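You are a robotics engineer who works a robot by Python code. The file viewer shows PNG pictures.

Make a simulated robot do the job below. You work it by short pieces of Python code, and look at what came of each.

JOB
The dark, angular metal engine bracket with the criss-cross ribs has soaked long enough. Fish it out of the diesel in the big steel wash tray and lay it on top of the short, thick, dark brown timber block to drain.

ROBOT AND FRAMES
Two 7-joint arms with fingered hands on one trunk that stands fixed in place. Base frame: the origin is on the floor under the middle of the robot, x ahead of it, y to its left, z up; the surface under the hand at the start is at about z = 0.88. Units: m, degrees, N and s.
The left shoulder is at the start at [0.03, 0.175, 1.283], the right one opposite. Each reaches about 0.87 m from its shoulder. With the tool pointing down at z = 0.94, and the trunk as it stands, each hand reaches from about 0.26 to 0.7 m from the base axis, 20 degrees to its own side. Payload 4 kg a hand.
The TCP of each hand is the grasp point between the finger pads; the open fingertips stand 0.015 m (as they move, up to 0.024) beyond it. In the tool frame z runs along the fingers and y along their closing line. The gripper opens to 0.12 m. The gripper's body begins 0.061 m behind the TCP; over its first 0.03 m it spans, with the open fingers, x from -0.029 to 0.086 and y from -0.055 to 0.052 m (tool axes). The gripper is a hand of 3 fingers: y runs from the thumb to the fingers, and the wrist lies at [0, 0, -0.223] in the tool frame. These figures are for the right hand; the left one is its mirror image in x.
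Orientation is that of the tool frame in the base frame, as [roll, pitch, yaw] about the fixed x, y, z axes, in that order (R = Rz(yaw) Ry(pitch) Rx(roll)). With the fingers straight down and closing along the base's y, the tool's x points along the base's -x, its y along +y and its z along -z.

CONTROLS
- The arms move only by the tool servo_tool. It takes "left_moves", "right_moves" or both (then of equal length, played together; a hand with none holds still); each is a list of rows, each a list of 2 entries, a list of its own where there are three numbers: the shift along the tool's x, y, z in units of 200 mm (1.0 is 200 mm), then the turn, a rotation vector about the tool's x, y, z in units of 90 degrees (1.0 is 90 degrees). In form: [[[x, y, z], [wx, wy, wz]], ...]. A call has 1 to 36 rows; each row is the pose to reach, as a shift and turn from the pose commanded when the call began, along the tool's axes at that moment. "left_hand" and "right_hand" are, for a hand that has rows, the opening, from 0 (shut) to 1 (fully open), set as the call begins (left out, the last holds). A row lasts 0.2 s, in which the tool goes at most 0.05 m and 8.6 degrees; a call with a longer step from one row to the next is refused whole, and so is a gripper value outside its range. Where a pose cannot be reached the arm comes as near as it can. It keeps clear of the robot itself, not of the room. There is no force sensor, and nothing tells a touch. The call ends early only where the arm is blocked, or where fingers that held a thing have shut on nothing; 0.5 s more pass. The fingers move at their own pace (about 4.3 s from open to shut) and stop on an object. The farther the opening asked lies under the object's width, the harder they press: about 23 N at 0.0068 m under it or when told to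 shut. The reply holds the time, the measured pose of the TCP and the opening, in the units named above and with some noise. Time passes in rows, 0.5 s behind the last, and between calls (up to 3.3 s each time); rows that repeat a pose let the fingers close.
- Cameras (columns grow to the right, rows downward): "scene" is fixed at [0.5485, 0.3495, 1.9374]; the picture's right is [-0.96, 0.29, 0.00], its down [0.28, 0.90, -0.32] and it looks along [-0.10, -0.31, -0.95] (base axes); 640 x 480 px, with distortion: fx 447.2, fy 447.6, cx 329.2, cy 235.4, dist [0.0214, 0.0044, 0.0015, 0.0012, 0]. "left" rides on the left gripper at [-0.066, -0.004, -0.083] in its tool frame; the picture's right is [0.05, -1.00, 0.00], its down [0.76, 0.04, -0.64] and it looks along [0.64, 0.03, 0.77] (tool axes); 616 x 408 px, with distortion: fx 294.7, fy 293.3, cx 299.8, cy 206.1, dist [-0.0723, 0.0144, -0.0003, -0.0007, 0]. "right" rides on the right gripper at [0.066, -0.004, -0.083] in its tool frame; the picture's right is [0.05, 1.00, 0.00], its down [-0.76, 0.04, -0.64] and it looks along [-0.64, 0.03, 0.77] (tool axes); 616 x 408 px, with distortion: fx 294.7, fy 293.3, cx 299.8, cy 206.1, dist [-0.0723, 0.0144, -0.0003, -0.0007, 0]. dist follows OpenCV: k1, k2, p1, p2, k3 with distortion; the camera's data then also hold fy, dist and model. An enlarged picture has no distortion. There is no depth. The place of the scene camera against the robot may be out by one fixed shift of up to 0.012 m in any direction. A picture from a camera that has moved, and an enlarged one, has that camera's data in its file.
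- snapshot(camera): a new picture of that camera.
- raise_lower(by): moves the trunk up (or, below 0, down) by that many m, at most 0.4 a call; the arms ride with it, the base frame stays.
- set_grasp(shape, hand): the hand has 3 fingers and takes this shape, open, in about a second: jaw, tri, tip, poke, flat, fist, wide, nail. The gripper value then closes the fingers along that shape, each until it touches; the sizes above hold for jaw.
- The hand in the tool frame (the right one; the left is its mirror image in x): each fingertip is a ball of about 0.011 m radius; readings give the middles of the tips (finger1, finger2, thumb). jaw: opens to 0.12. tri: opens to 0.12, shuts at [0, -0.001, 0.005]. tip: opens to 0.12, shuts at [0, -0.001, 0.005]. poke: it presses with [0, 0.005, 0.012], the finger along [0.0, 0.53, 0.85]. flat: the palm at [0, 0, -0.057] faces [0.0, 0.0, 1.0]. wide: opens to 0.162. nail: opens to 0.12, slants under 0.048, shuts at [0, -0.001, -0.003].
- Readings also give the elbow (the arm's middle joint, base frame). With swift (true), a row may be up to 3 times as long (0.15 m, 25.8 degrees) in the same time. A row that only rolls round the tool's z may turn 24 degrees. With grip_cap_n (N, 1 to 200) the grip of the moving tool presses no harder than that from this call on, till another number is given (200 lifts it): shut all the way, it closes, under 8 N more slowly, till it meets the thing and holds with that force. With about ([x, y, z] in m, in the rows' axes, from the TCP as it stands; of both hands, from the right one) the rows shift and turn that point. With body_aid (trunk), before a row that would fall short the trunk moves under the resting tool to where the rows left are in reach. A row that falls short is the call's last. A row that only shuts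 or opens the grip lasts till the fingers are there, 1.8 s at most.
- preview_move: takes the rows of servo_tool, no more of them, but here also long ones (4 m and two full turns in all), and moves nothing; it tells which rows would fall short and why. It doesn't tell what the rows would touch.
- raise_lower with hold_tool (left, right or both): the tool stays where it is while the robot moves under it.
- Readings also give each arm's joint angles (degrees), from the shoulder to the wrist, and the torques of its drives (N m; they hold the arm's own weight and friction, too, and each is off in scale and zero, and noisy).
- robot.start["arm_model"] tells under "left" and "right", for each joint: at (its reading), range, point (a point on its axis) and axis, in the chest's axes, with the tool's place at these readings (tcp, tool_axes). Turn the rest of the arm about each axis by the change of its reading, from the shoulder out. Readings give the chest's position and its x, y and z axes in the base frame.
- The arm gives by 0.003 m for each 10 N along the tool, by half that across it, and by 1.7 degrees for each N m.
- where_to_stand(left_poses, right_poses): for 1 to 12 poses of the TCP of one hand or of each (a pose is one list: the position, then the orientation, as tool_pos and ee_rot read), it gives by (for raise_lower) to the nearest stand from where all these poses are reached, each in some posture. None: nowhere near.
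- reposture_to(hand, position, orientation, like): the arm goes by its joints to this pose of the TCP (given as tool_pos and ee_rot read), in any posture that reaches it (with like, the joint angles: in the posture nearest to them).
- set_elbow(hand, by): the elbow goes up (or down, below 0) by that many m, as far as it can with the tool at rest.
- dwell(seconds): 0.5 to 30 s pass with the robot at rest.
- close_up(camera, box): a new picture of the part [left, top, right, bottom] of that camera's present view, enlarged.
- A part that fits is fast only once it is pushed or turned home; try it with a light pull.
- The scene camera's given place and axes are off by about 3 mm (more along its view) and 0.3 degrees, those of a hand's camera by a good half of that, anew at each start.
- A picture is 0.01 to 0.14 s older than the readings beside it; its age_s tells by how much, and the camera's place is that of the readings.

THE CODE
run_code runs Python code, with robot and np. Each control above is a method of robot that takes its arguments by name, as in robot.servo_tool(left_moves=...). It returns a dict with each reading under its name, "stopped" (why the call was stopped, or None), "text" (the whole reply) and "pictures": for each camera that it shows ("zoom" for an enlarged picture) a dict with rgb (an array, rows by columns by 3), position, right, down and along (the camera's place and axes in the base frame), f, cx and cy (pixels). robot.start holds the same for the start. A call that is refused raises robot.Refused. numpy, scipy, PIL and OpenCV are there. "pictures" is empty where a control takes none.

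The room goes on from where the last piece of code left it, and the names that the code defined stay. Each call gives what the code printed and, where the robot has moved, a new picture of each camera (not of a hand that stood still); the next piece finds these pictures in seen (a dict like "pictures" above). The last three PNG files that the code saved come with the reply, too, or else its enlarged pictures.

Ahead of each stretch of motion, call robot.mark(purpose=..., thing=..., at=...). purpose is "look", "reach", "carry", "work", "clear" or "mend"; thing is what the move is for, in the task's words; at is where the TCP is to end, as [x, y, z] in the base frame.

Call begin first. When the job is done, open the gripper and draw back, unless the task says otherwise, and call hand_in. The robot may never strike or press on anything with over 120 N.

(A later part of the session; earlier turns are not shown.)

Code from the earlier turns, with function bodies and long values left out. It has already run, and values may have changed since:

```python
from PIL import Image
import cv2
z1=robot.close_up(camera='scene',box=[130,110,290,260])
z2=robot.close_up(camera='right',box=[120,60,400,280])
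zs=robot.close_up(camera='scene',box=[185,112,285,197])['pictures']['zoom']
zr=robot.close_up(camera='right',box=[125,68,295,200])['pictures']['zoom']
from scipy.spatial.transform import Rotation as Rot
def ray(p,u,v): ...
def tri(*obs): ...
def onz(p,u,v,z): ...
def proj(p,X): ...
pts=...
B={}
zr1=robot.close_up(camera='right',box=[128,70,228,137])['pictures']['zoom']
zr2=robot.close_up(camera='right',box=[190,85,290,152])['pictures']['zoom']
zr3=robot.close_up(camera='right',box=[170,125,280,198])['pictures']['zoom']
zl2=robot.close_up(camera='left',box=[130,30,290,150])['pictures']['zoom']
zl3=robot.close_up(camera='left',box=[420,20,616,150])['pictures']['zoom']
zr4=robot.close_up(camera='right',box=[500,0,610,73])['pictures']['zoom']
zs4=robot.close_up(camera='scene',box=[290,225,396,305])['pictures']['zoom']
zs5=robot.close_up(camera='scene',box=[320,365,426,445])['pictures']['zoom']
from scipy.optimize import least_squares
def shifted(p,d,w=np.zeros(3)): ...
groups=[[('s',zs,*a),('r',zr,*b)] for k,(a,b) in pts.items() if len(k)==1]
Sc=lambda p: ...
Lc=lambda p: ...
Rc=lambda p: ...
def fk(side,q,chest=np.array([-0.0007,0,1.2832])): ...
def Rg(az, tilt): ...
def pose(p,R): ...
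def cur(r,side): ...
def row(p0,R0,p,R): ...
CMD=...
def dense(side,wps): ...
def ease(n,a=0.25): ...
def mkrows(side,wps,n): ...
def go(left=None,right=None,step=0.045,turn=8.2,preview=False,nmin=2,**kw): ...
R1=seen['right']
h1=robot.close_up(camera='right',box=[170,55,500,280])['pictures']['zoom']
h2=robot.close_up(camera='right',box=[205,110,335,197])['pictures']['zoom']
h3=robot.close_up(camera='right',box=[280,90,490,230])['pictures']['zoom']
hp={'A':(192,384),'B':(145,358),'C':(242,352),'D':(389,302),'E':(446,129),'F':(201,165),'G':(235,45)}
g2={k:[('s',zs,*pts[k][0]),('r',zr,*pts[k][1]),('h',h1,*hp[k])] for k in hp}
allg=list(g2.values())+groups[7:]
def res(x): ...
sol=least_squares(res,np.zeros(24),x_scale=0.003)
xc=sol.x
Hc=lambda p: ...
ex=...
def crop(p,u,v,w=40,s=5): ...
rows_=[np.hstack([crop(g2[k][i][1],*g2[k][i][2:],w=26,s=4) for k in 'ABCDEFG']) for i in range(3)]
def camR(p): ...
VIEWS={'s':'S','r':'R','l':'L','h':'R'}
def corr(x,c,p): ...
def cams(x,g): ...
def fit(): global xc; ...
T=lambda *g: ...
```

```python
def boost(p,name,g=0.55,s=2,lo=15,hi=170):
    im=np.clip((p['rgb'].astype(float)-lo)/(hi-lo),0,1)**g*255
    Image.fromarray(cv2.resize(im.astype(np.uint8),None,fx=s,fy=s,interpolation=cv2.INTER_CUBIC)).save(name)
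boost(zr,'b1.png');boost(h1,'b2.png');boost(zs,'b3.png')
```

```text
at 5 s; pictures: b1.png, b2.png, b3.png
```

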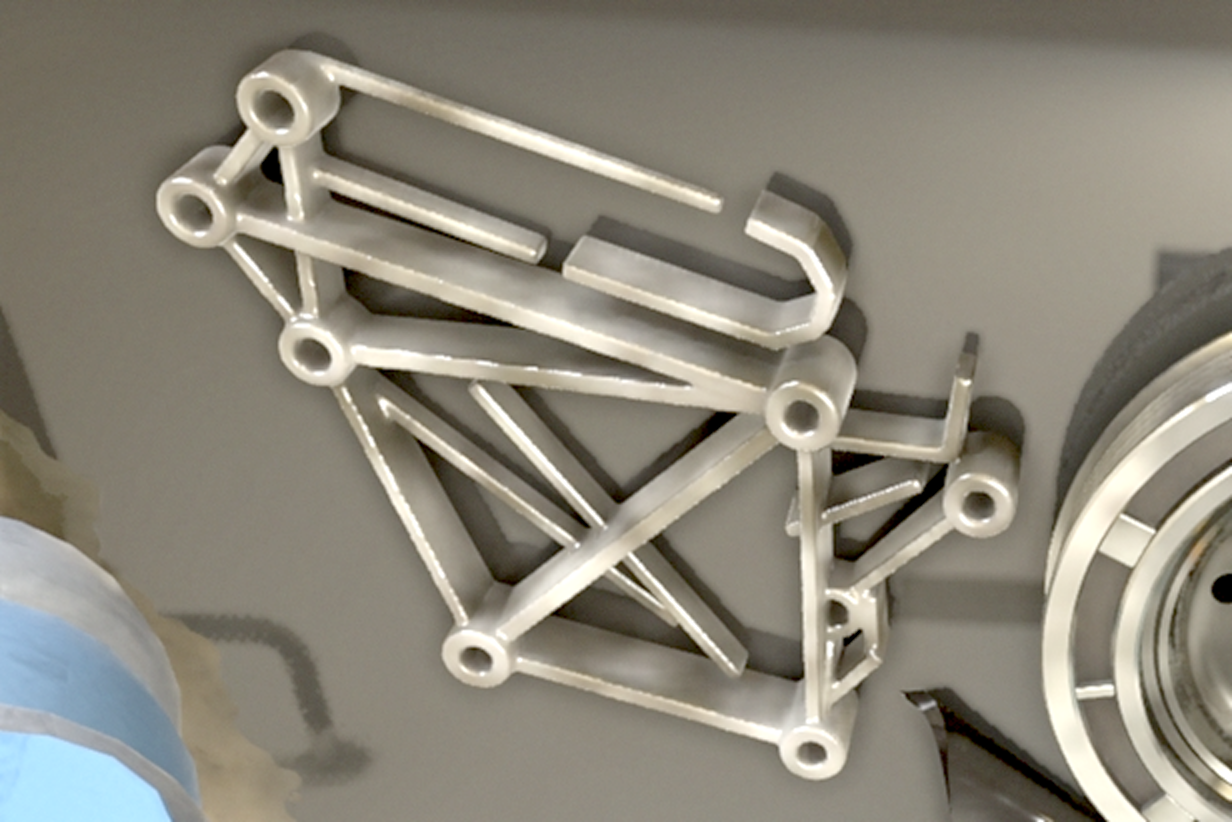

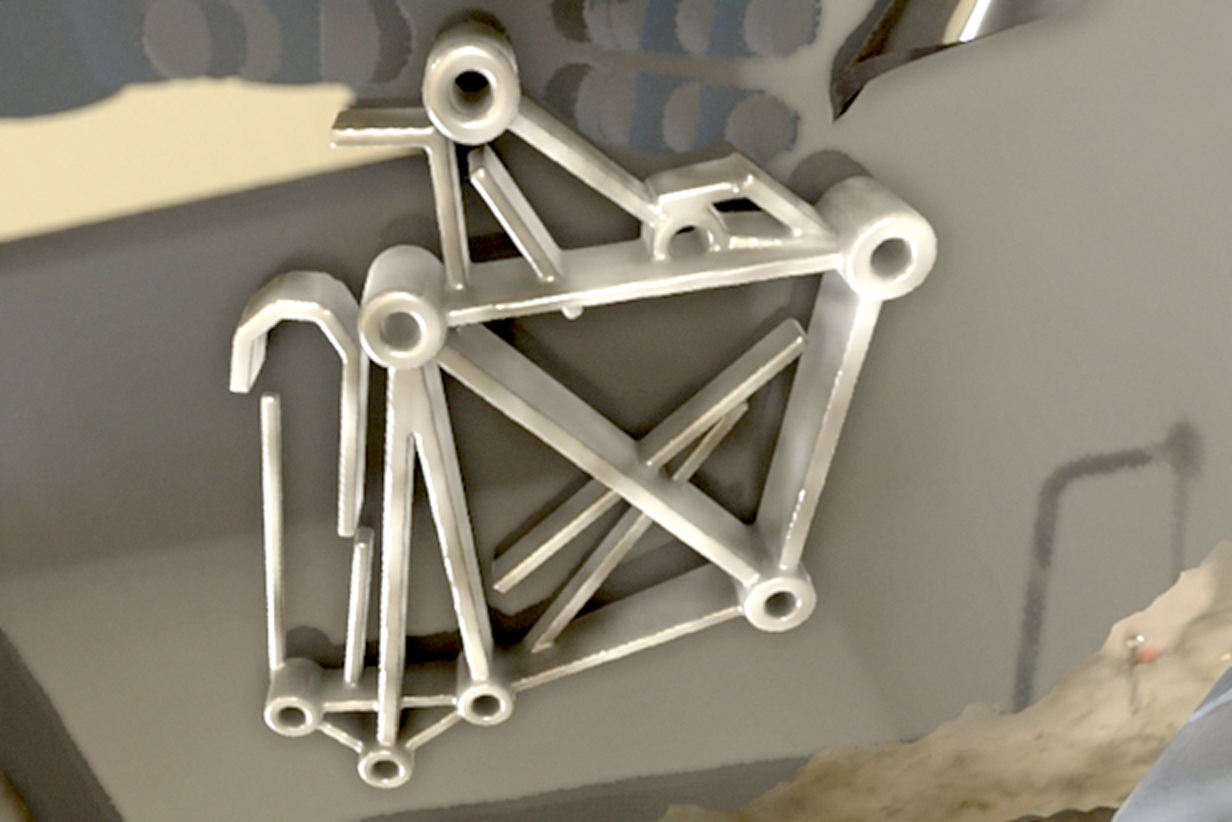

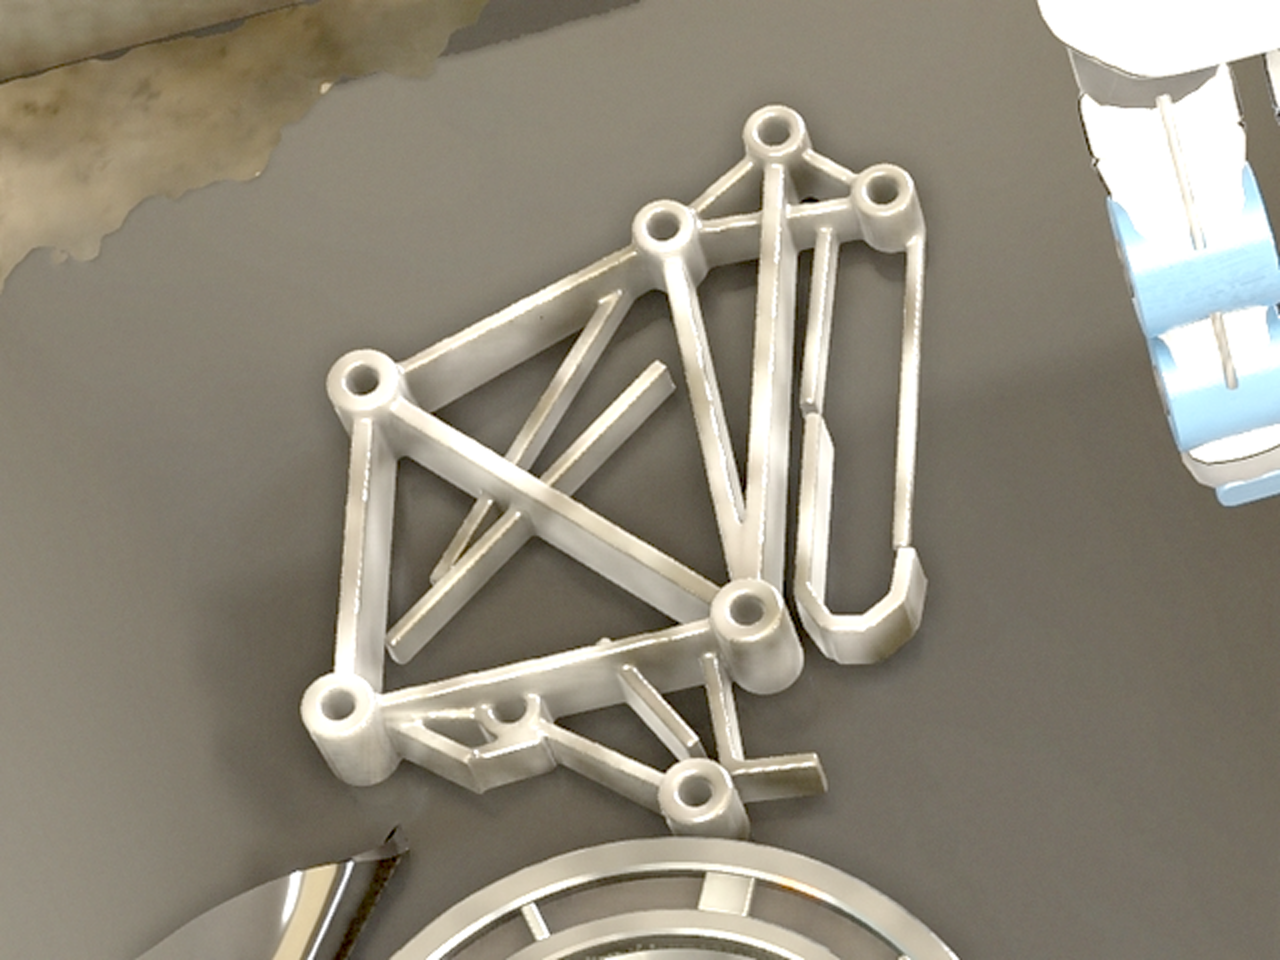

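```python
C=lambda c,p:corr(xc,c,p)
print('spot',T(('r',zr4,410,38),('s',zs4,401,414)))
for z in(0.865,0.87,0.875,0.88,0.885):
    print(z,'edge R',onz(C('r',zr4),600,17,z)[:2],'edge L',onz(C('l',zl3),60,325,z)[:2],onz(C('l',zl2),520,339,z)[:2],onz(C('l',zl2),80,359,z)[:2],'edge S',onz(C('s',zs5),540,478,z)[:2],onz(C('s',zs4),420,430,z)[:2],'blockfoot',onz(C('l',zl2),423,320,z)[:2])
n=np.array([np.cos(np.radians(-15.6)),np.sin(np.radians(-15.6)),0]);t=np.array([-n[1],n[0],0])
for k,v in B.items():print(k,round(v@n,4),round(v@t,4),round(v[2],4))
```

```text
spot (array([0.4337, 0.1602, 0.8809]), [0.0001, 0.0001])
0.865 edge R [0.4277 0.215 ] edge L [0.4227 0.1013] [0.4234 0.3366] [0.4247 0.5325] edge S [0.4261 0.5048] [0.4266 0.1659] blockfoot [0.4344 0.3774]
0.87 edge R [0.4277 0.2104] edge L [0.425  0.1038] [0.4257 0.336 ] [0.4269 0.5293] edge S [0.4267 0.5041] [0.4272 0.1667] blockfoot [0.4366 0.3763]
0.875 edge R [0.4277 0.2058] edge L [0.4273 0.1062] [0.428  0.3354] [0.4292 0.5262] edge S [0.4273 0.5034] [0.4278 0.1676] blockfoot [0.4387 0.3751]
0.88 edge R [0.4277 0.2013] edge L [0.4296 0.1087] [0.4304 0.3348] [0.4315 0.523 ] edge S [0.4279 0.5026] [0.4284 0.1684] blockfoot [0.4409 0.374 ]
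0.885 edge R [0.4277 0.1967] edge L [0.4319 0.1111] [0.4327 0.3342] [0.4338 0.5199] edge S [0.4285 0.5019] [0.429  0.1693] blockfoot [0.4431 0.3728]
A 0.6454 -0.1888 0.9106
B 0.6202 -0.1742 0.9073
C 0.6707 -0.1644 0.9104
D 0.7375 -0.124 0.9138
E 0.7375 -0.0397 0.9169
F 0.6472 -0.0602 0.917
G 0.6577 -0.0174 0.9128
hook 0.604 -0.0785 0.9125
tab 0.6327 -0.0287 0.9024
bar1 0.6719 -0.133 0.901
bar2 0.731 -0.0628 0.8997
hook0 0.635 -0.1151 0.9071
hooktip_top 0.6127 -0.0798 0.9074
hooktip_bot 0.6126 -0.0809 0.8891
Bbar_end 0.6164 -0.0881 0.8935
Bbar_root 0.6149 -0.1673 0.8962
Ibar_end 0.6382 -0.1235 0.8969
DE_E 0.7355 -0.048 0.9168
DE_D 0.7371 -0.1138 0.9127
at 5 s; pictures: none, as the robot has not moved
```

```python
for nm,(u,v) in {'tip_out':(112,234),'corner1_out':(119,156),'corner2_out':(173,117)}.items():
    X=onz(C('h',h2),u,v,0.9078);print(nm,X,X@n,X@t)
for nm,(u,v) in {'DE out E':(379,140),'DE out D':(314,352)}.items():
    X=onz(C('h',h3),u,v,0.914 if 'out E' in nm else 0.911);print(nm,X,X@n,X@t)
for z in(0.86,0.87,0.88,0.89,0.9):print(z,onz(C('r',zr),829/2,333/2,z),onz(C('r',zr),815/2,372/2,z))
print('pulley hub',T(('s',z1['pictures']['zoom'],400,328),('r',z2['pictures']['zoom'],448,233)),'rim',T(('s',z1['pictures']['zoom'],424,259),('r',z2['pictures']['zoom'],370,178)))
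```

```text
tip_out [ 0.5673 -0.2414  0.9078] 0.6112820533898838 -0.0799781460946387
corner1_out [ 0.5727 -0.2292  0.9078] 0.61325745308791 -0.06677894309431329
corner2_out [ 0.5827 -0.225   0.9078] 0.6217128516372774 -0.05999593624791485
DE out E [ 0.6986 -0.2471  0.914 ] 0.7393151600082238 -0.05008427959421095
DE out D [ 0.6825 -0.31    0.911 ] 0.7407289173821073 -0.1150399365896491
0.86 [ 0.6122 -0.2342  0.86  ] [ 0.6227 -0.2384  0.86  ]
0.87 [ 0.6078 -0.2324  0.87  ] [ 0.618  -0.2365  0.87  ]
0.88 [ 0.6034 -0.2307  0.88  ] [ 0.6133 -0.2347  0.88  ]
0.89 [ 0.5989 -0.2289  0.89  ] [ 0.6086 -0.2328  0.89  ]
0.9 [ 0.5945 -0.2271  0.9   ] [ 0.604  -0.2309  0.9   ]
pulley hub (array([ 0.6556, -0.0984,  0.9526]), [0.0008, 0.0008]) rim (array([ 0.6265, -0.159 ,  0.9286]), [0.0001, 0.0001])
at 5 s; pictures: none, as the robot has not moved
```

```python
CMD['right']=(CMD['right'][0]+[.0013,.0013,-.001],CMD['right'][1])
CMD['left']=(np.array([.5347,.2936,1.1685]),CMD['left'][1])
def Rg2(az,tilt,roll):
    R=Rg(az,tilt);y=R[:,1];tt=np.array([-y[1],y[0],0])
    return Rot.from_rotvec(-tt*np.radians(roll)).as_matrix()@R   # roll>0: the finger side up
RG=Rg2(-18.6,5,2.0);G=n*0.676+t*(-0.0795)+[0,0,0.899]
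print(G,RG[:,1])
robot.mark(purpose='reach',thing='engine bracket',at=[float(v) for v in G])
r=go(right=[(G+[0,0.003,0.05],RG),(G,RG)],step=0.025)
```

```text
[ 0.6297 -0.2584  0.899 ] [ 0.9472 -0.3188  0.0349]
8 rows None
time_s: 7.5
left_tool_pos: [0.5347, 0.2938, 1.1686]
left_ee_rot: [-179.9, 0.0, -179.9]
left_finger_gap: 0.1201
left_shape: jaw
left_fingertips: [[-0.0154, 0.0716, 0.005], [0.0149, 0.0711, 0.0054], [-0.0007, -0.0724, 0.0036]]
left_joint angles: [2.9, 35.1, -8.2, 82.4, -17.4, 60.5, 88.9]
left_joint torques: [-5.63, -15.14, 2.04, -5.31, -0.01, -0.02, -0.08]
left_elbow: [0.2498, 0.2771, 1.5131]
right_tool_pos: [0.6296, -0.2598, 0.8988]
right_ee_rot: [178.1, -4.9, 71.6]
right_finger_gap: 0.1615
right_shape: wide
right_fingertips: [[0.0155, 0.0905, -0.0094], [-0.0148, 0.0915, -0.0098], [0.0005, -0.0915, -0.0118]]
right_joint angles: [5.1, 80.5, -24.3, 46.8, 11.4, 48.3, 2.5]
right_joint torques: [-6.45, -18.5, -0.46, -3.83, 0.14, 0.08, -0.07]
right_elbow: [0.359, -0.225, 1.2903]
right joints allow a turn about the tool's z of: [180.0, -190.0]
trunk travel left (down, up): [-0.344, 0.196]
chest position: [-0.0007, 0.0, 1.2832]
chest axes: [[1.0, 0.0, -0.0005], [0.0, 1.0, -0.0001], [0.0005, 0.0001, 1.0]]
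at 7 s; pictures: scene, right
```

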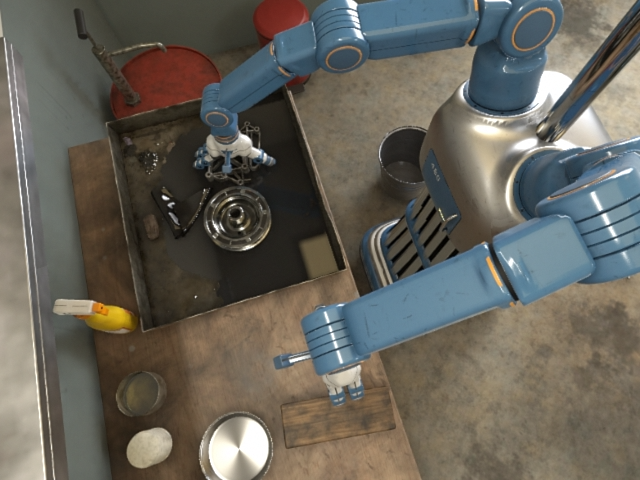

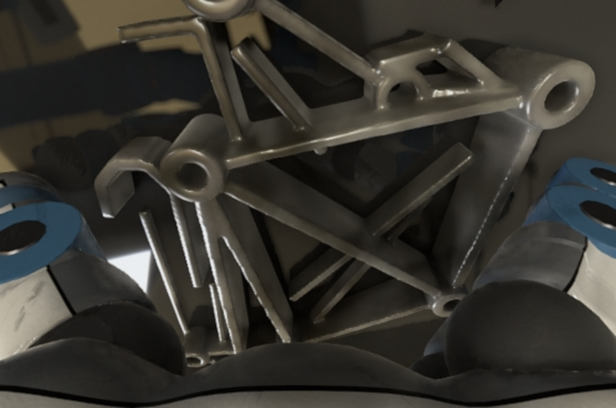

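```python
R2=seen['right'];rG=r;VIEWS['g']='R'
for k,uv in {'E':(562,97),'F':(190,177),'D':(449,305),'B':(196,361)}.items(): g2[k].append(('g',R2,*uv))
fit()
for k,g in g2.items():
    B[k],e=T(*g);print(k,B[k],e)
X,e=T(('r',zr2,249,106),('h',h2,123,235),('g',R2,110,216));print('hook tip',X,e,X@n,X@t)
X,e=T(('r',zr2,221,86),('h',h2,164,245),('g',R2,145,214));print('bar end',X,e,X@n,X@t)
p,Rm=cur(r,'right')
im=cv2.resize(np.clip(R2['rgb']*1.8,0,255).astype(np.uint8),None,fx=2,fy=2,interpolation=cv2.INTER_CUBIC)
for tp in([0,-0.064,0.001],[0.015,0.064,0.003],[-0.015,0.064,0.003]):
    X=p+Rm@tp;print(X,X@n,X@t);u=proj(C('g',R2),X)*2;cv2.circle(im,(int(u[0]),int(u[1])),6,(255,0,0),2)
Image.fromarray(im).save('g.png')
```

```text
[[-0.0074  0.0008  0.      0.0007 -0.0031  0.0019]
 [ 0.      0.0008  0.0032 -0.0001  0.002  -0.0001]
 [-0.0001  0.0004 -0.0006 -0.0003  0.0001  0.0002]
 [ 0.0001 -0.     -0.     -0.0001 -0.0002 -0.    ]
 [ 0.      0.0001  0.0001  0.     -0.      0.0003]
 [-0.      0.      0.0001 -0.      0.0001 -0.    ]
 [ 0.     -0.0002 -0.0002 -0.0001 -0.0001  0.0005]
 [-0.0001  0.0001  0.      0.0001 -0.0001 -0.0006]] 10.10701420102227
A [ 0.5709 -0.3557  0.9101] [0.0002, 0.0003, 0.0002]
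B [ 0.5509 -0.3356  0.9063] [0.0006, 0.0003, 0.0007, 0.0012]
C [ 0.6018 -0.3389  0.91  ] [0.0004, 0.0003, 0.0004]
D [ 0.6769 -0.3181  0.9133] [0.0003, 0.0004, 0.0001, 0.0006]
E [ 0.6997 -0.2366  0.9167] [0.0002, 0.0001, 0.0002, 0.0001]
F [ 0.6071 -0.2321  0.9169] [0.0001, 0.0002, 0.0002, 0.0001]
G [ 0.6288 -0.1937  0.9126] [0.0001, 0.0002, 0.0002]
hook tip [ 0.5689 -0.2421  0.9062] [0.0005, 0.0005, 0.0004] 0.6130199801968905 -0.08023729790929066
bar end [ 0.5702 -0.2513  0.8929] [0.0011, 0.0002, 0.0009] 0.6167382311692287 -0.08867308545965985
[ 0.569  -0.2394  0.8957] 0.612430212697457 -0.07752836847858795
[ 0.6951 -0.2658  0.8992] 0.7409940423758391 -0.06904513248180028
[ 0.6857 -0.2941  0.8966] 0.7395339052251632 -0.09889980638420266
at 7 s; pictures: g.png
```

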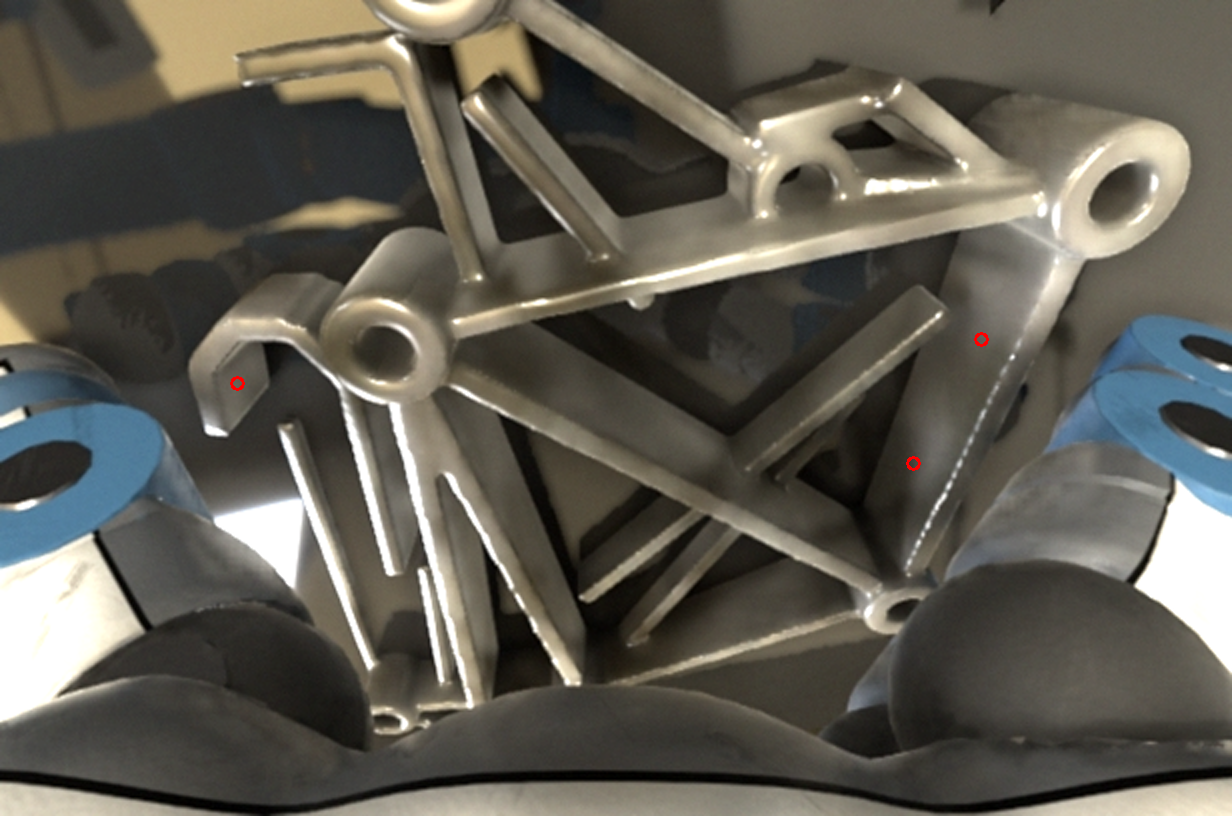

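```python
Z=[[0,0,0],[0,0,0]]
r=robot.servo_tool(right_moves=[Z,Z],right_hand=0);print(r['stopped']);print(r['text'])
```

```text
None
time_s: 9.0
left_tool_pos: [0.5342, 0.2939, 1.1687]
left_ee_rot: [-179.9, 0.0, -179.9]
left_finger_gap: 0.1201
left_shape: jaw
left_fingertips: [[-0.0154, 0.0716, 0.005], [0.0149, 0.0711, 0.0054], [-0.0007, -0.0724, 0.0036]]
left_joint angles: [2.9, 35.2, -8.2, 82.4, -17.4, 60.5, 88.9]
left_joint torques: [-6.34, -14.92, 1.88, -5.25, -0.01, -0.1, -0.13]
left_elbow: [0.2498, 0.2771, 1.5131]
right_tool_pos: [0.6279, -0.2604, 0.9011]
right_ee_rot: [178.1, -4.8, 71.6]
right_finger_gap: 0.147
right_shape: wide
right_fingertips: [[0.015, 0.0794, -0.0003], [-0.0148, 0.0862, -0.0051], [-0.0003, -0.0836, -0.0056]]
right_joint angles: [5.0, 80.3, -24.3, 46.9, 11.4, 48.4, 2.5]
right_joint torques: [-5.89, -16.99, -0.59, -3.21, 0.11, -0.07, -0.05]
right_elbow: [0.3648, -0.225, 1.2904]
right joints allow a turn about the tool's z of: [180.0, -190.0]
trunk travel left (down, up): [-0.344, 0.196]
chest position: [-0.0011, 0.0001, 1.2832]
chest axes: [[1.0, 0.0, -0.0001], [0.0, 1.0, -0.0001], [0.0001, 0.0001, 1.0]]
at 9 s; pictures: scene, right
```

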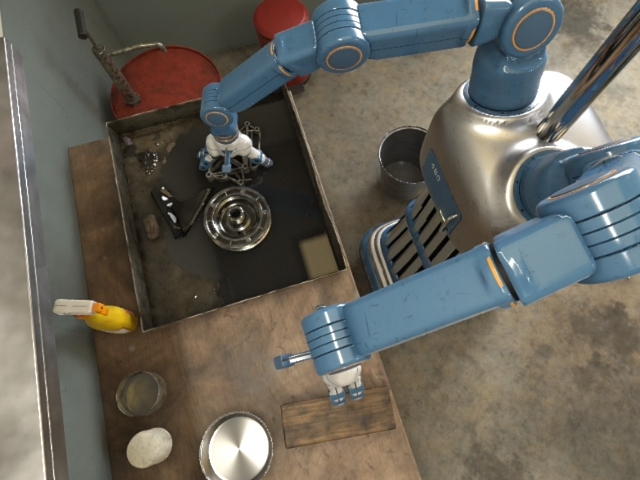

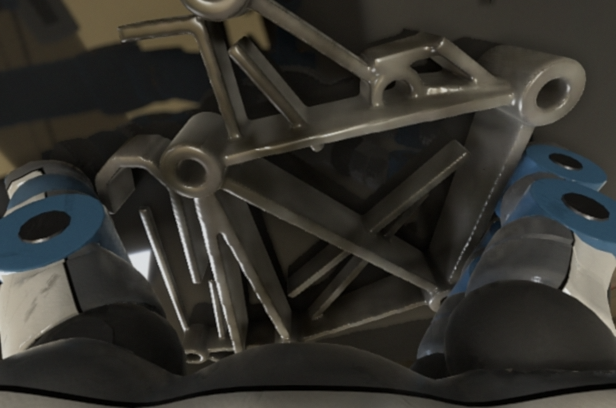

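```python
s=robot.snapshot(camera='right');print(s['text'][:1200])
c1=robot.close_up(camera='right',box=[0,120,180,260])['pictures']['zoom']
c2=robot.close_up(camera='right',box=[400,110,616,330])['pictures']['zoom']
c3=robot.close_up(camera='scene',box=[182,115,290,195])['pictures']['zoom']
boost(c1,'b1.png',s=1.5,lo=5,hi=150);boost(c2,'b2.png',s=1.5,lo=5,hi=150);boost(c3,'b3.png',s=1.5,hi=255,g=.7)
```

```text
taken
at 9 s; pictures: b1.png, b2.png, b3.png
```

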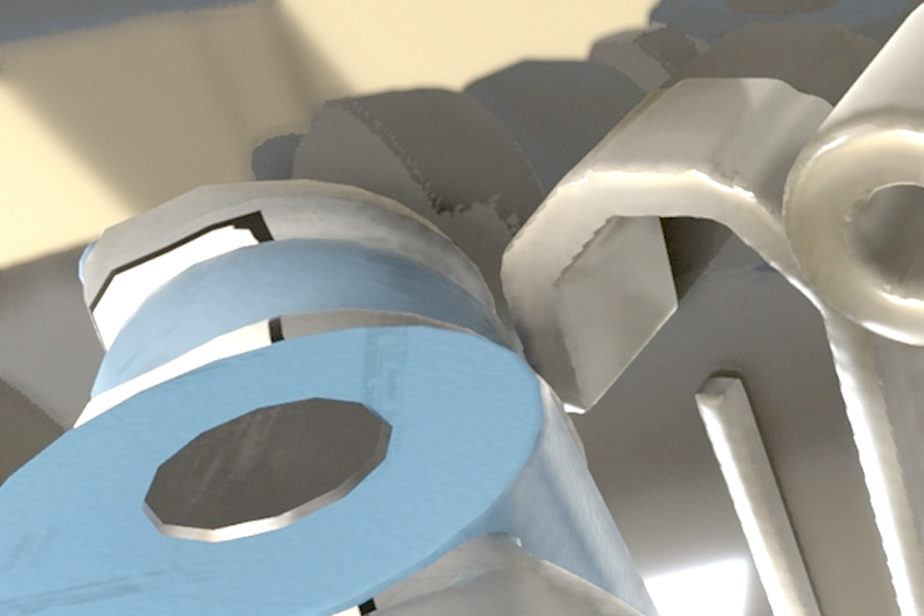

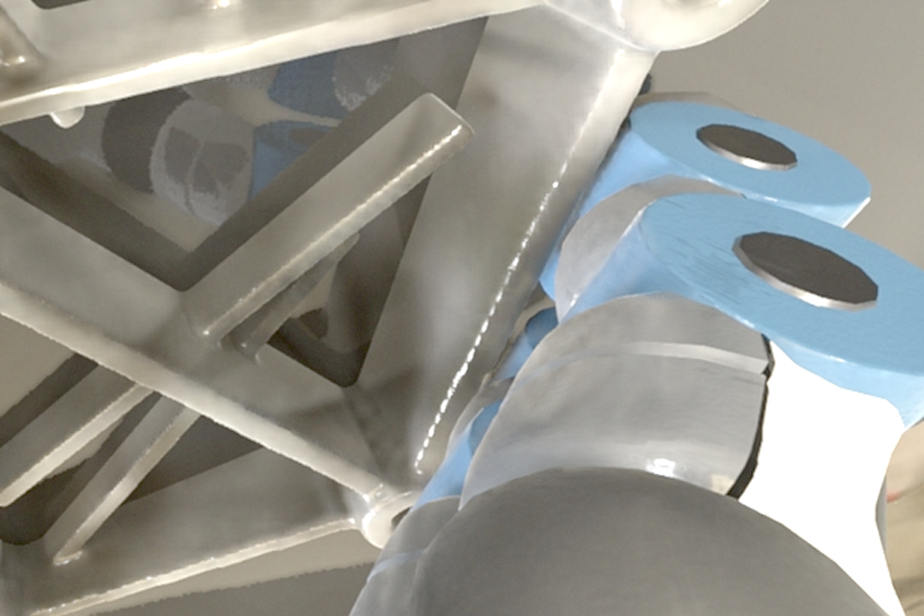

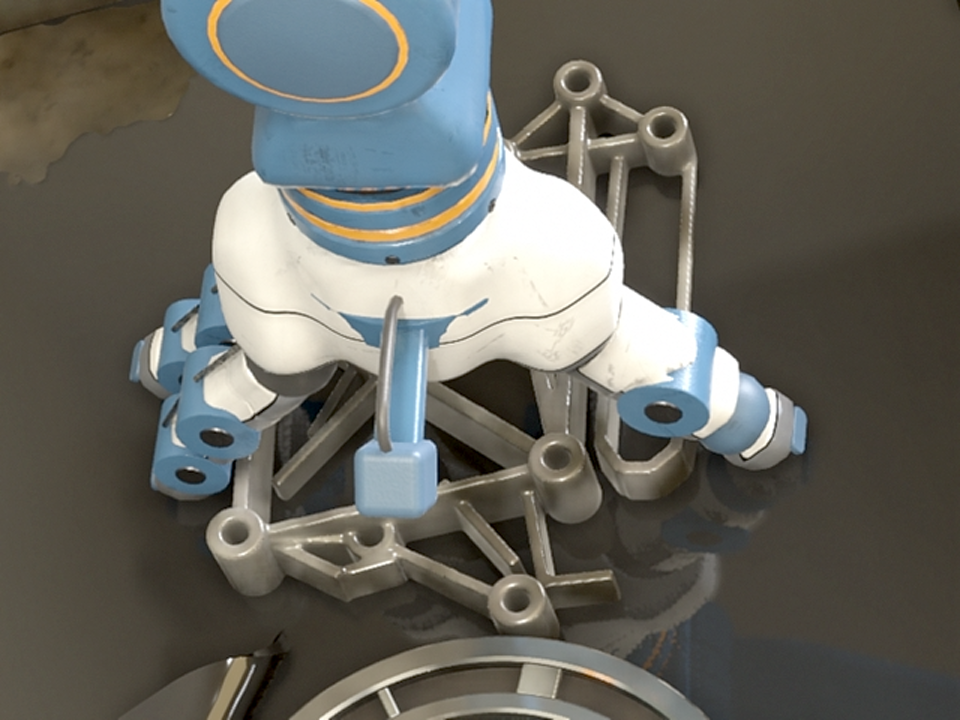

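```python
R3=s['pictures']['right']
for k,uv in {'E':(554,94),'F':(190,172),'B':(197,355)}.items(): print(k,onz(C('g',R3),*uv,B[k][2])-B[k])
def ortho(p,z,x0,x1,y0,y1,res=0.0002):
    xs=np.arange(x0,x1,res);ys=np.arange(y1,y0,-res);X,Y=np.meshgrid(xs,ys)
    P=np.stack([X,Y,np.full_like(X,z)],-1).reshape(-1,3);u=proj(p,P)
    im=cv2.remap(p['rgb'],u[0].reshape(X.shape).astype(np.float32),u[1].reshape(X.shape).astype(np.float32),cv2.INTER_CUBIC)
    im=(np.clip(im/200.,0,1)**.65*255).astype(np.uint8)
    for x in np.arange(np.ceil(x0*100)/100,x1,0.01):
        c=int((x-x0)/res);cv2.line(im,(c,0),(c,8),(0,255,0),1);cv2.putText(im,'%.2f'%x,(c-14,22),0,.35,(0,255,0))
    for y in np.arange(np.ceil(y0*100)/100,y1,0.01):
        c=int((y1-y)/res);cv2.line(im,(0,c),(8,c),(0,255,0),1);cv2.putText(im,'%.2f'%y,(10,c+4),0,.35,(0,255,0))
    return im
box=(0.585,0.725,-0.35,-0.21)
Image.fromarray(np.hstack([ortho(C('h',h1),0.913,*box),ortho(C('r',zr),0.913,*box)])).save('o1.png')
Image.fromarray(np.hstack([ortho(C('h',h1),0.9005,*box),ortho(C('r',zr),0.9005,*box)])).save('o2.png')
Image.fromarray(np.hstack([ortho(C('g',R2),0.913,*box),ortho(C('s',zs),0.913,*box)])).save('o3.png')
```

```text
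E [ 0.0011 -0.0008  0.    ]
F [ 0.0003 -0.0006  0.    ]
B [ 0.0024 -0.0009  0.    ]
at 9 s; pictures: o1.png, o2.png, o3.png
```

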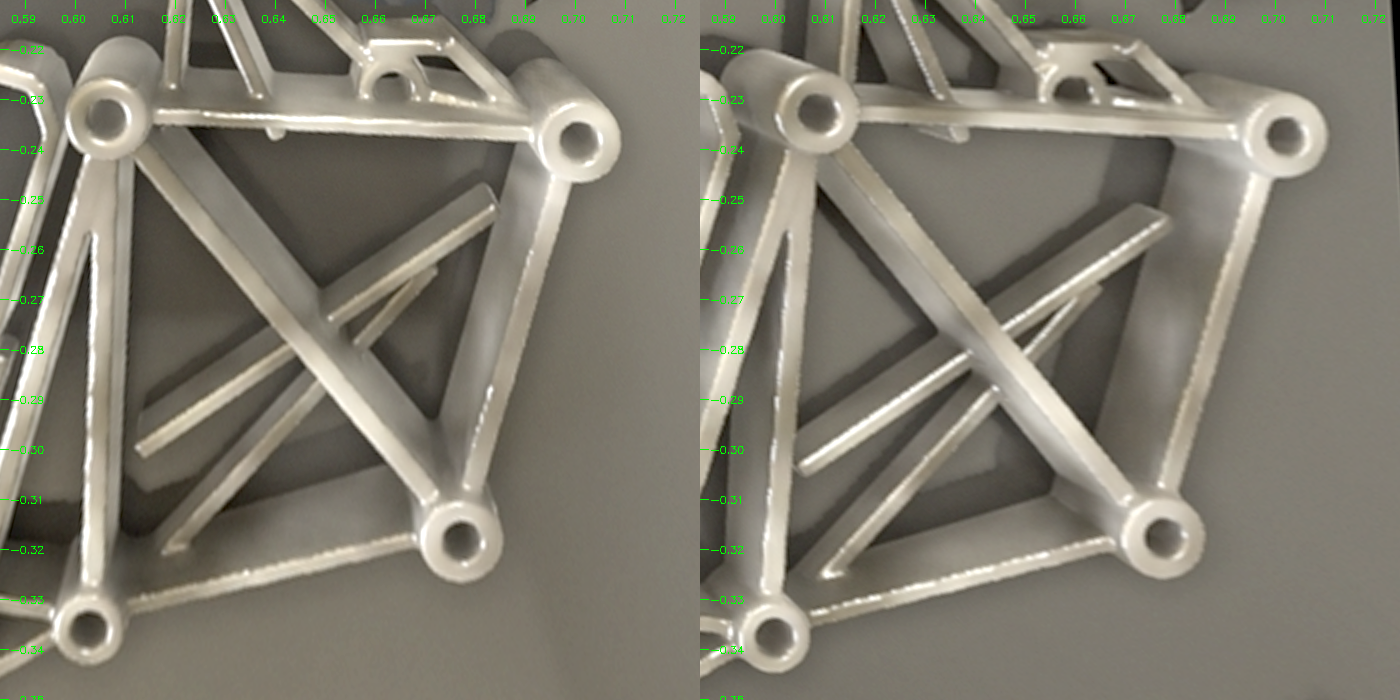

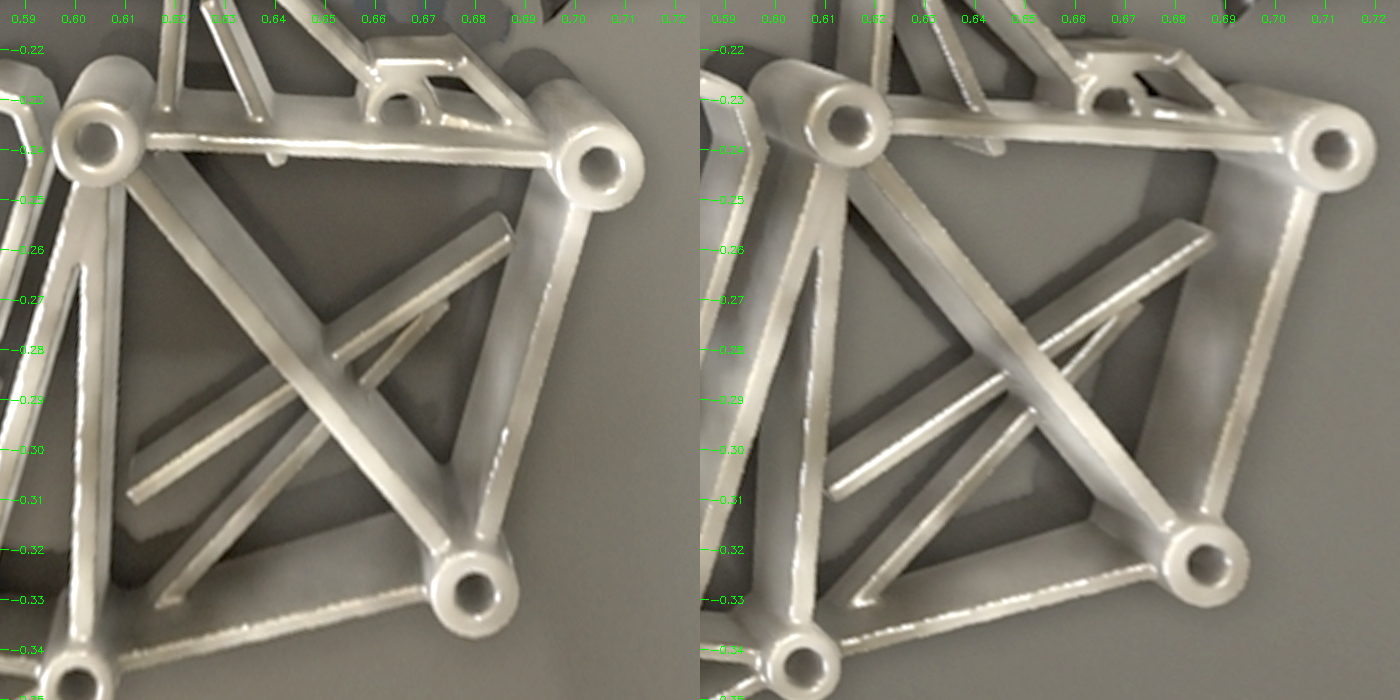

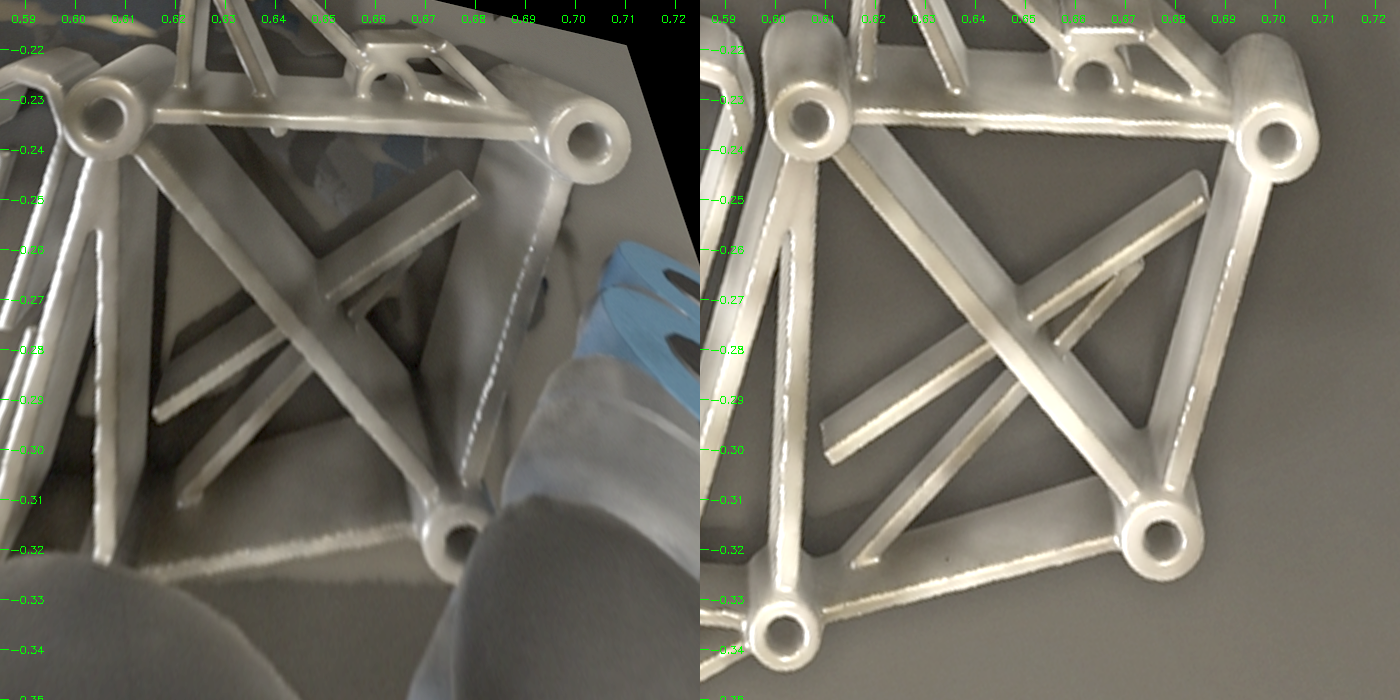

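```python
RP=Rg2(-3,5,2.0)
TH=np.array([0.6245,-0.2795,0.9025])
GP=TH-RP@np.array([0,-0.0425,0.010]);print(GP)
robot.mark(purpose='mend',thing='engine bracket',at=[float(v) for v in GP])
r=go(right=[(G+[0,0,0.022],RG)],step=0.008,nmin=4,right_hand=0.98)
r=go(right=[(G+[0.01,-0.007,0.048],Rg2(-13,5,2)),(GP+[0,0,0.042],RP)],step=0.006,nmin=14,right_hand=0.383)
```

```text
[ 0.6665 -0.2826  0.9139]
4 rows None
time_s: 10.2
left_tool_pos: [0.5347, 0.2938, 1.1686]
left_ee_rot: [-179.9, -0.1, -179.9]
left_finger_gap: 0.1201
left_shape: jaw
left_fingertips: [[-0.0154, 0.0716, 0.005], [0.0149, 0.0711, 0.0054], [-0.0007, -0.0724, 0.0036]]
left_joint angles: [2.9, 35.2, -8.2, 82.4, -17.4, 60.5, 88.9]
left_joint torques: [-5.94, -14.78, 1.5, -4.25, -0.04, 0.05, -0.14]
left_elbow: [0.2498, 0.2771, 1.5131]
right_tool_pos: [0.6296, -0.2605, 0.9214]
right_ee_rot: [178.1, -4.8, 71.6]
right_finger_gap: 0.16
right_shape: wide
right_fingertips: [[0.0151, 0.0873, -0.0059], [-0.0148, 0.0862, -0.0051], [0.0, -0.0893, -0.0115]]
right_joint angles: [3.7, 77.1, -24.4, 50.2, 11.1, 48.6, 2.6]
right_joint torques: [-6.2, -18.62, -0.67, -3.87, 0.13, 0.1, 0.0]
right_elbow: [0.3603, -0.2254, 1.3126]
right joints allow a turn about the tool's z of: [190.0, -200.0]
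trunk travel left (down, up): [-0.344, 0.196]
chest position: [-0.0007, -0.0001, 1.2832]
chest axes: [[1.0, 0.0, -0.0005], [0.0, 1.0, 0.0], [0.0005, 0.0, 1.0]]
19 rows; PREVIEW ONLY: right hand would fall short: row 18, 19 (row 18: the arm is stretched; short by 0.003 m and 0.0 degrees; the last pose is in reach with the trunk moved by -0.05 m; with body_aid the robot looks for a place from which the rows are in reach)
right fingertips at the last pose, as now bent (base frame): [[0.754, -0.274, 0.966], [0.751, -0.304, 0.963], [0.576, -0.28, 0.964]]
at 10 s; pictures: scene, right
```

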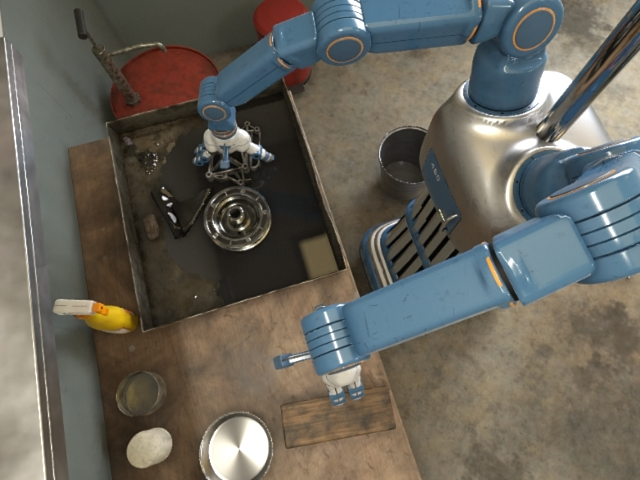

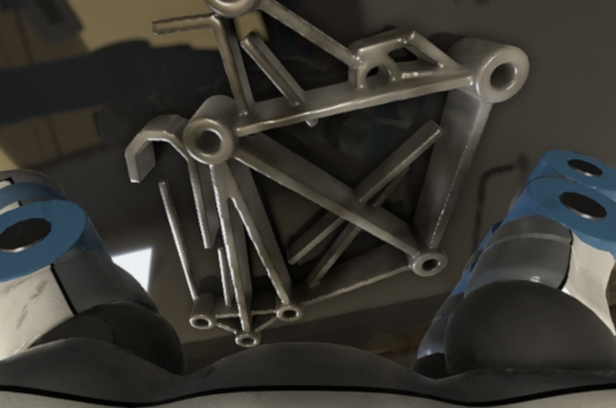

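```python
R4=seen['right']
for k,uv in {'E':(504,77),'F':(208,143),'B':(203,322),'D':(430,264),'C':(288,314),'A':(248,341)}.items(): print(k,onz(C('g',R4),*uv,B[k][2])-B[k])
RP=Rg2(-3,2,3.5)
GP=TH-RP@np.array([0,-0.0425,0.010]);print(GP)
robot.mark(purpose='reach',thing='engine bracket',at=[float(v) for v in GP])
r=robot.raise_lower(by=-0.12,hold_tool='right');print(r['stopped']);print(r['text'])
if r['stopped'] is None:
    CMD['left']=(CMD['left'][0]+[0,0,-0.12],CMD['left'][1])
    CMD['right']=(CMD['right'][0]+[0,-0.0015,0],CMD['right'][1])
    print(CMD['right'][0],r['right_tool_pos'])
    if np.linalg.norm(CMD['right'][0]-r['right_tool_pos'])<0.005:
        r=go(right=[(G+[0.008,-0.007,0.046],Rg2(-14,4,2.5)),(GP+[0,0,0.04],RP)],step=0.008,nmin=14,right_hand=0.383)
```

```text
E [0.0009 0.0004 0.    ]
F [-0.0004  0.0003  0.    ]
B [-0.0006 -0.0008  0.    ]
D [0.001  0.0003 0.    ]
C [-0.0003  0.0004  0.    ]
A [-0.0004 -0.002   0.    ]
[ 0.6662 -0.282   0.9151]
None
time_s: 12.7
left_tool_pos: [0.5345, 0.2908, 1.0491]
left_ee_rot: [-179.9, 0.0, -179.9]
left_finger_gap: 0.1201
left_shape: jaw
left_fingertips: [[-0.0154, 0.0716, 0.005], [0.0149, 0.0711, 0.0054], [-0.0007, -0.0724, 0.0036]]
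left_joint angles: [2.9, 35.0, -8.0, 82.5, -17.5, 60.6, 89.1]
left_joint torques: [-5.86, -14.3, 2.37, -4.75, 0.01, -0.09, -0.07]
left_elbow: [0.249, 0.2763, 1.3953]
right_tool_pos: [0.6299, -0.2608, 0.9215]
right_ee_rot: [178.1, -4.7, 71.7]
right_finger_gap: 0.16
right_shape: wide
right_fingertips: [[0.0151, 0.0873, -0.0059], [-0.0148, 0.0862, -0.0051], [0.0, -0.0893, -0.0115]]
right_joint angles: [-3.0, 63.4, -28.1, 57.9, 11.5, 56.0, 2.8]
right_joint torques: [-6.98, -18.67, -0.48, -3.88, 0.17, -0.04, -0.06]
right_elbow: [0.3427, -0.2158, 1.2742]
trunk travel left (down, up): [-0.224, 0.316]
chest position: [0.0011, -0.0005, 1.163]
chest axes: [[1.0, 0.0, -0.0004], [0.0, 1.0, 0.0001], [0.0004, -0.0001, 1.0]]
[ 0.6297 -0.2599  0.921 ] [0.6299, -0.2608, 0.9215]
15 rows None
time_s: 15.9
left_tool_pos: [0.5341, 0.2927, 1.0499]
left_ee_rot: [-179.9, 0.0, -179.9]
left_finger_gap: 0.1201
left_shape: jaw
left_fingertips: [[-0.0154, 0.0716, 0.005], [0.0149, 0.0711, 0.0054], [-0.0007, -0.0724, 0.0036]]
left_joint angles: [2.9, 35.2, -8.0, 82.4, -17.5, 60.6, 89.0]
left_joint torques: [-5.82, -15.1, 2.39, -5.07, -0.03, 0.01, -0.06]
left_elbow: [0.249, 0.2763, 1.3953]
right_tool_pos: [0.6664, -0.282, 0.957]
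right_ee_rot: [176.7, -2.2, 86.9]
right_finger_gap: 0.0619
right_shape: wide
right_fingertips: [[0.0142, 0.0412, 0.0048], [-0.015, 0.0414, 0.0052], [0.0004, -0.0419, 0.0033]]
right_joint angles: [2.1, 69.9, -25.8, 34.7, 7.5, 70.5, -9.7]
right_joint torques: [-6.78, -19.03, -0.33, -4.01, 0.11, -0.04, -0.06]
right_elbow: [0.3523, -0.2302, 1.2309]
right joints allow a turn about the tool's z of: [190.0, -170.0]
trunk travel left (down, up): [-0.224, 0.316]
chest position: [0.0011, -0.0004, 1.1629]
chest axes: [[1.0, 0.0, -0.0005], [0.0, 1.0, 0.0], [0.0005, 0.0, 1.0]]
at 16 s; pictures: scene, right, left
```

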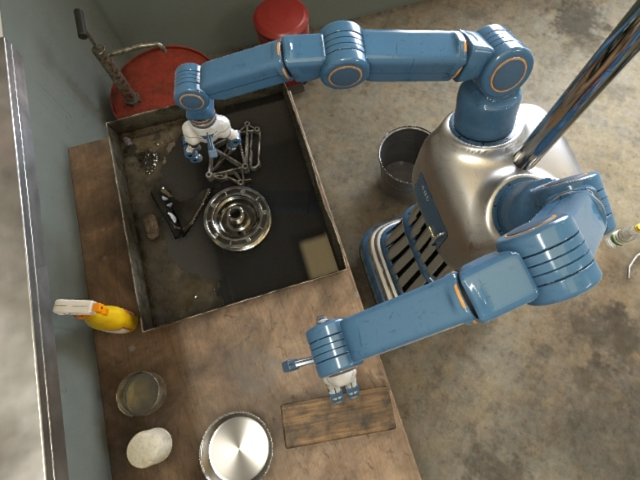

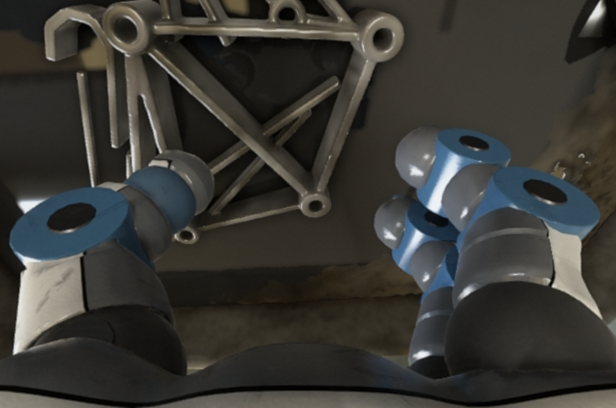

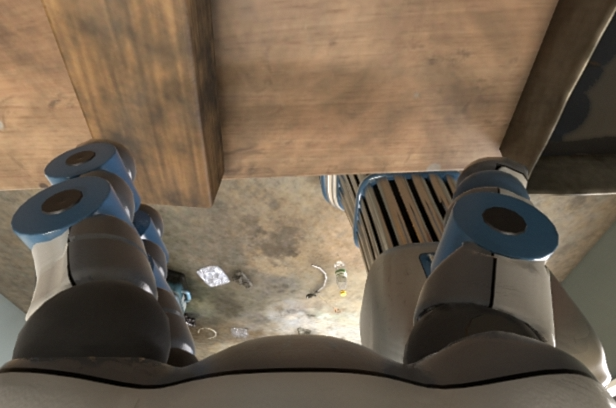

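```python
R5=seen['right'];L1=seen['left'];r5=r
for k,uv in {'E':(383,39),'F':(124,29),'D':(315,206),'C':(186,236)}.items(): print(k,onz(C('g',R5),*uv,B[k][2])-B[k])
c=robot.close_up(camera='right',box=[60,0,500,290])['pictures']['zoom']
p,Rm=cur(r,'right')
im=cv2.resize(np.clip(c['rgb']*1.6,0,255).astype(np.uint8),None,fx=2,fy=2,interpolation=cv2.INTER_CUBIC)
def ball(im,cam,X,col,rad=0.011):
    u=proj(cam,X)*2;d=(X-cam['position'])@cam['along'];cv2.circle(im,(int(u[0]),int(u[1])),int(2*cam['f']*rad/d),col,1);cv2.circle(im,(int(u[0]),int(u[1])),2,col,2)
tips=np.array(r['right_fingertips'])
TH=np.array([0.6250,-0.2795,0.9020])
GP=TH-RP@np.array([0,-0.0419,0.0033]);print(GP)
for tp in tips:
    ball(im,C('g',c),p+Rm@tp,(255,0,0));X=GP+RP@tp;print(X);ball(im,C('g',c),X,(0,255,0))
Image.fromarray(im).save('g.png')
```

```text
E [-0.0001 -0.0012  0.    ]
F [-0.0011 -0.0008  0.    ]
D [-0.0002 -0.0012  0.    ]
C [-0.0001 -0.0016  0.    ]
[ 0.6666 -0.2818  0.9078]
[ 0.7086 -0.2696  0.9061]
[ 0.7074 -0.2988  0.9047]
[ 0.625  -0.2791  0.902 ]
at 16 s; pictures: g.png
```

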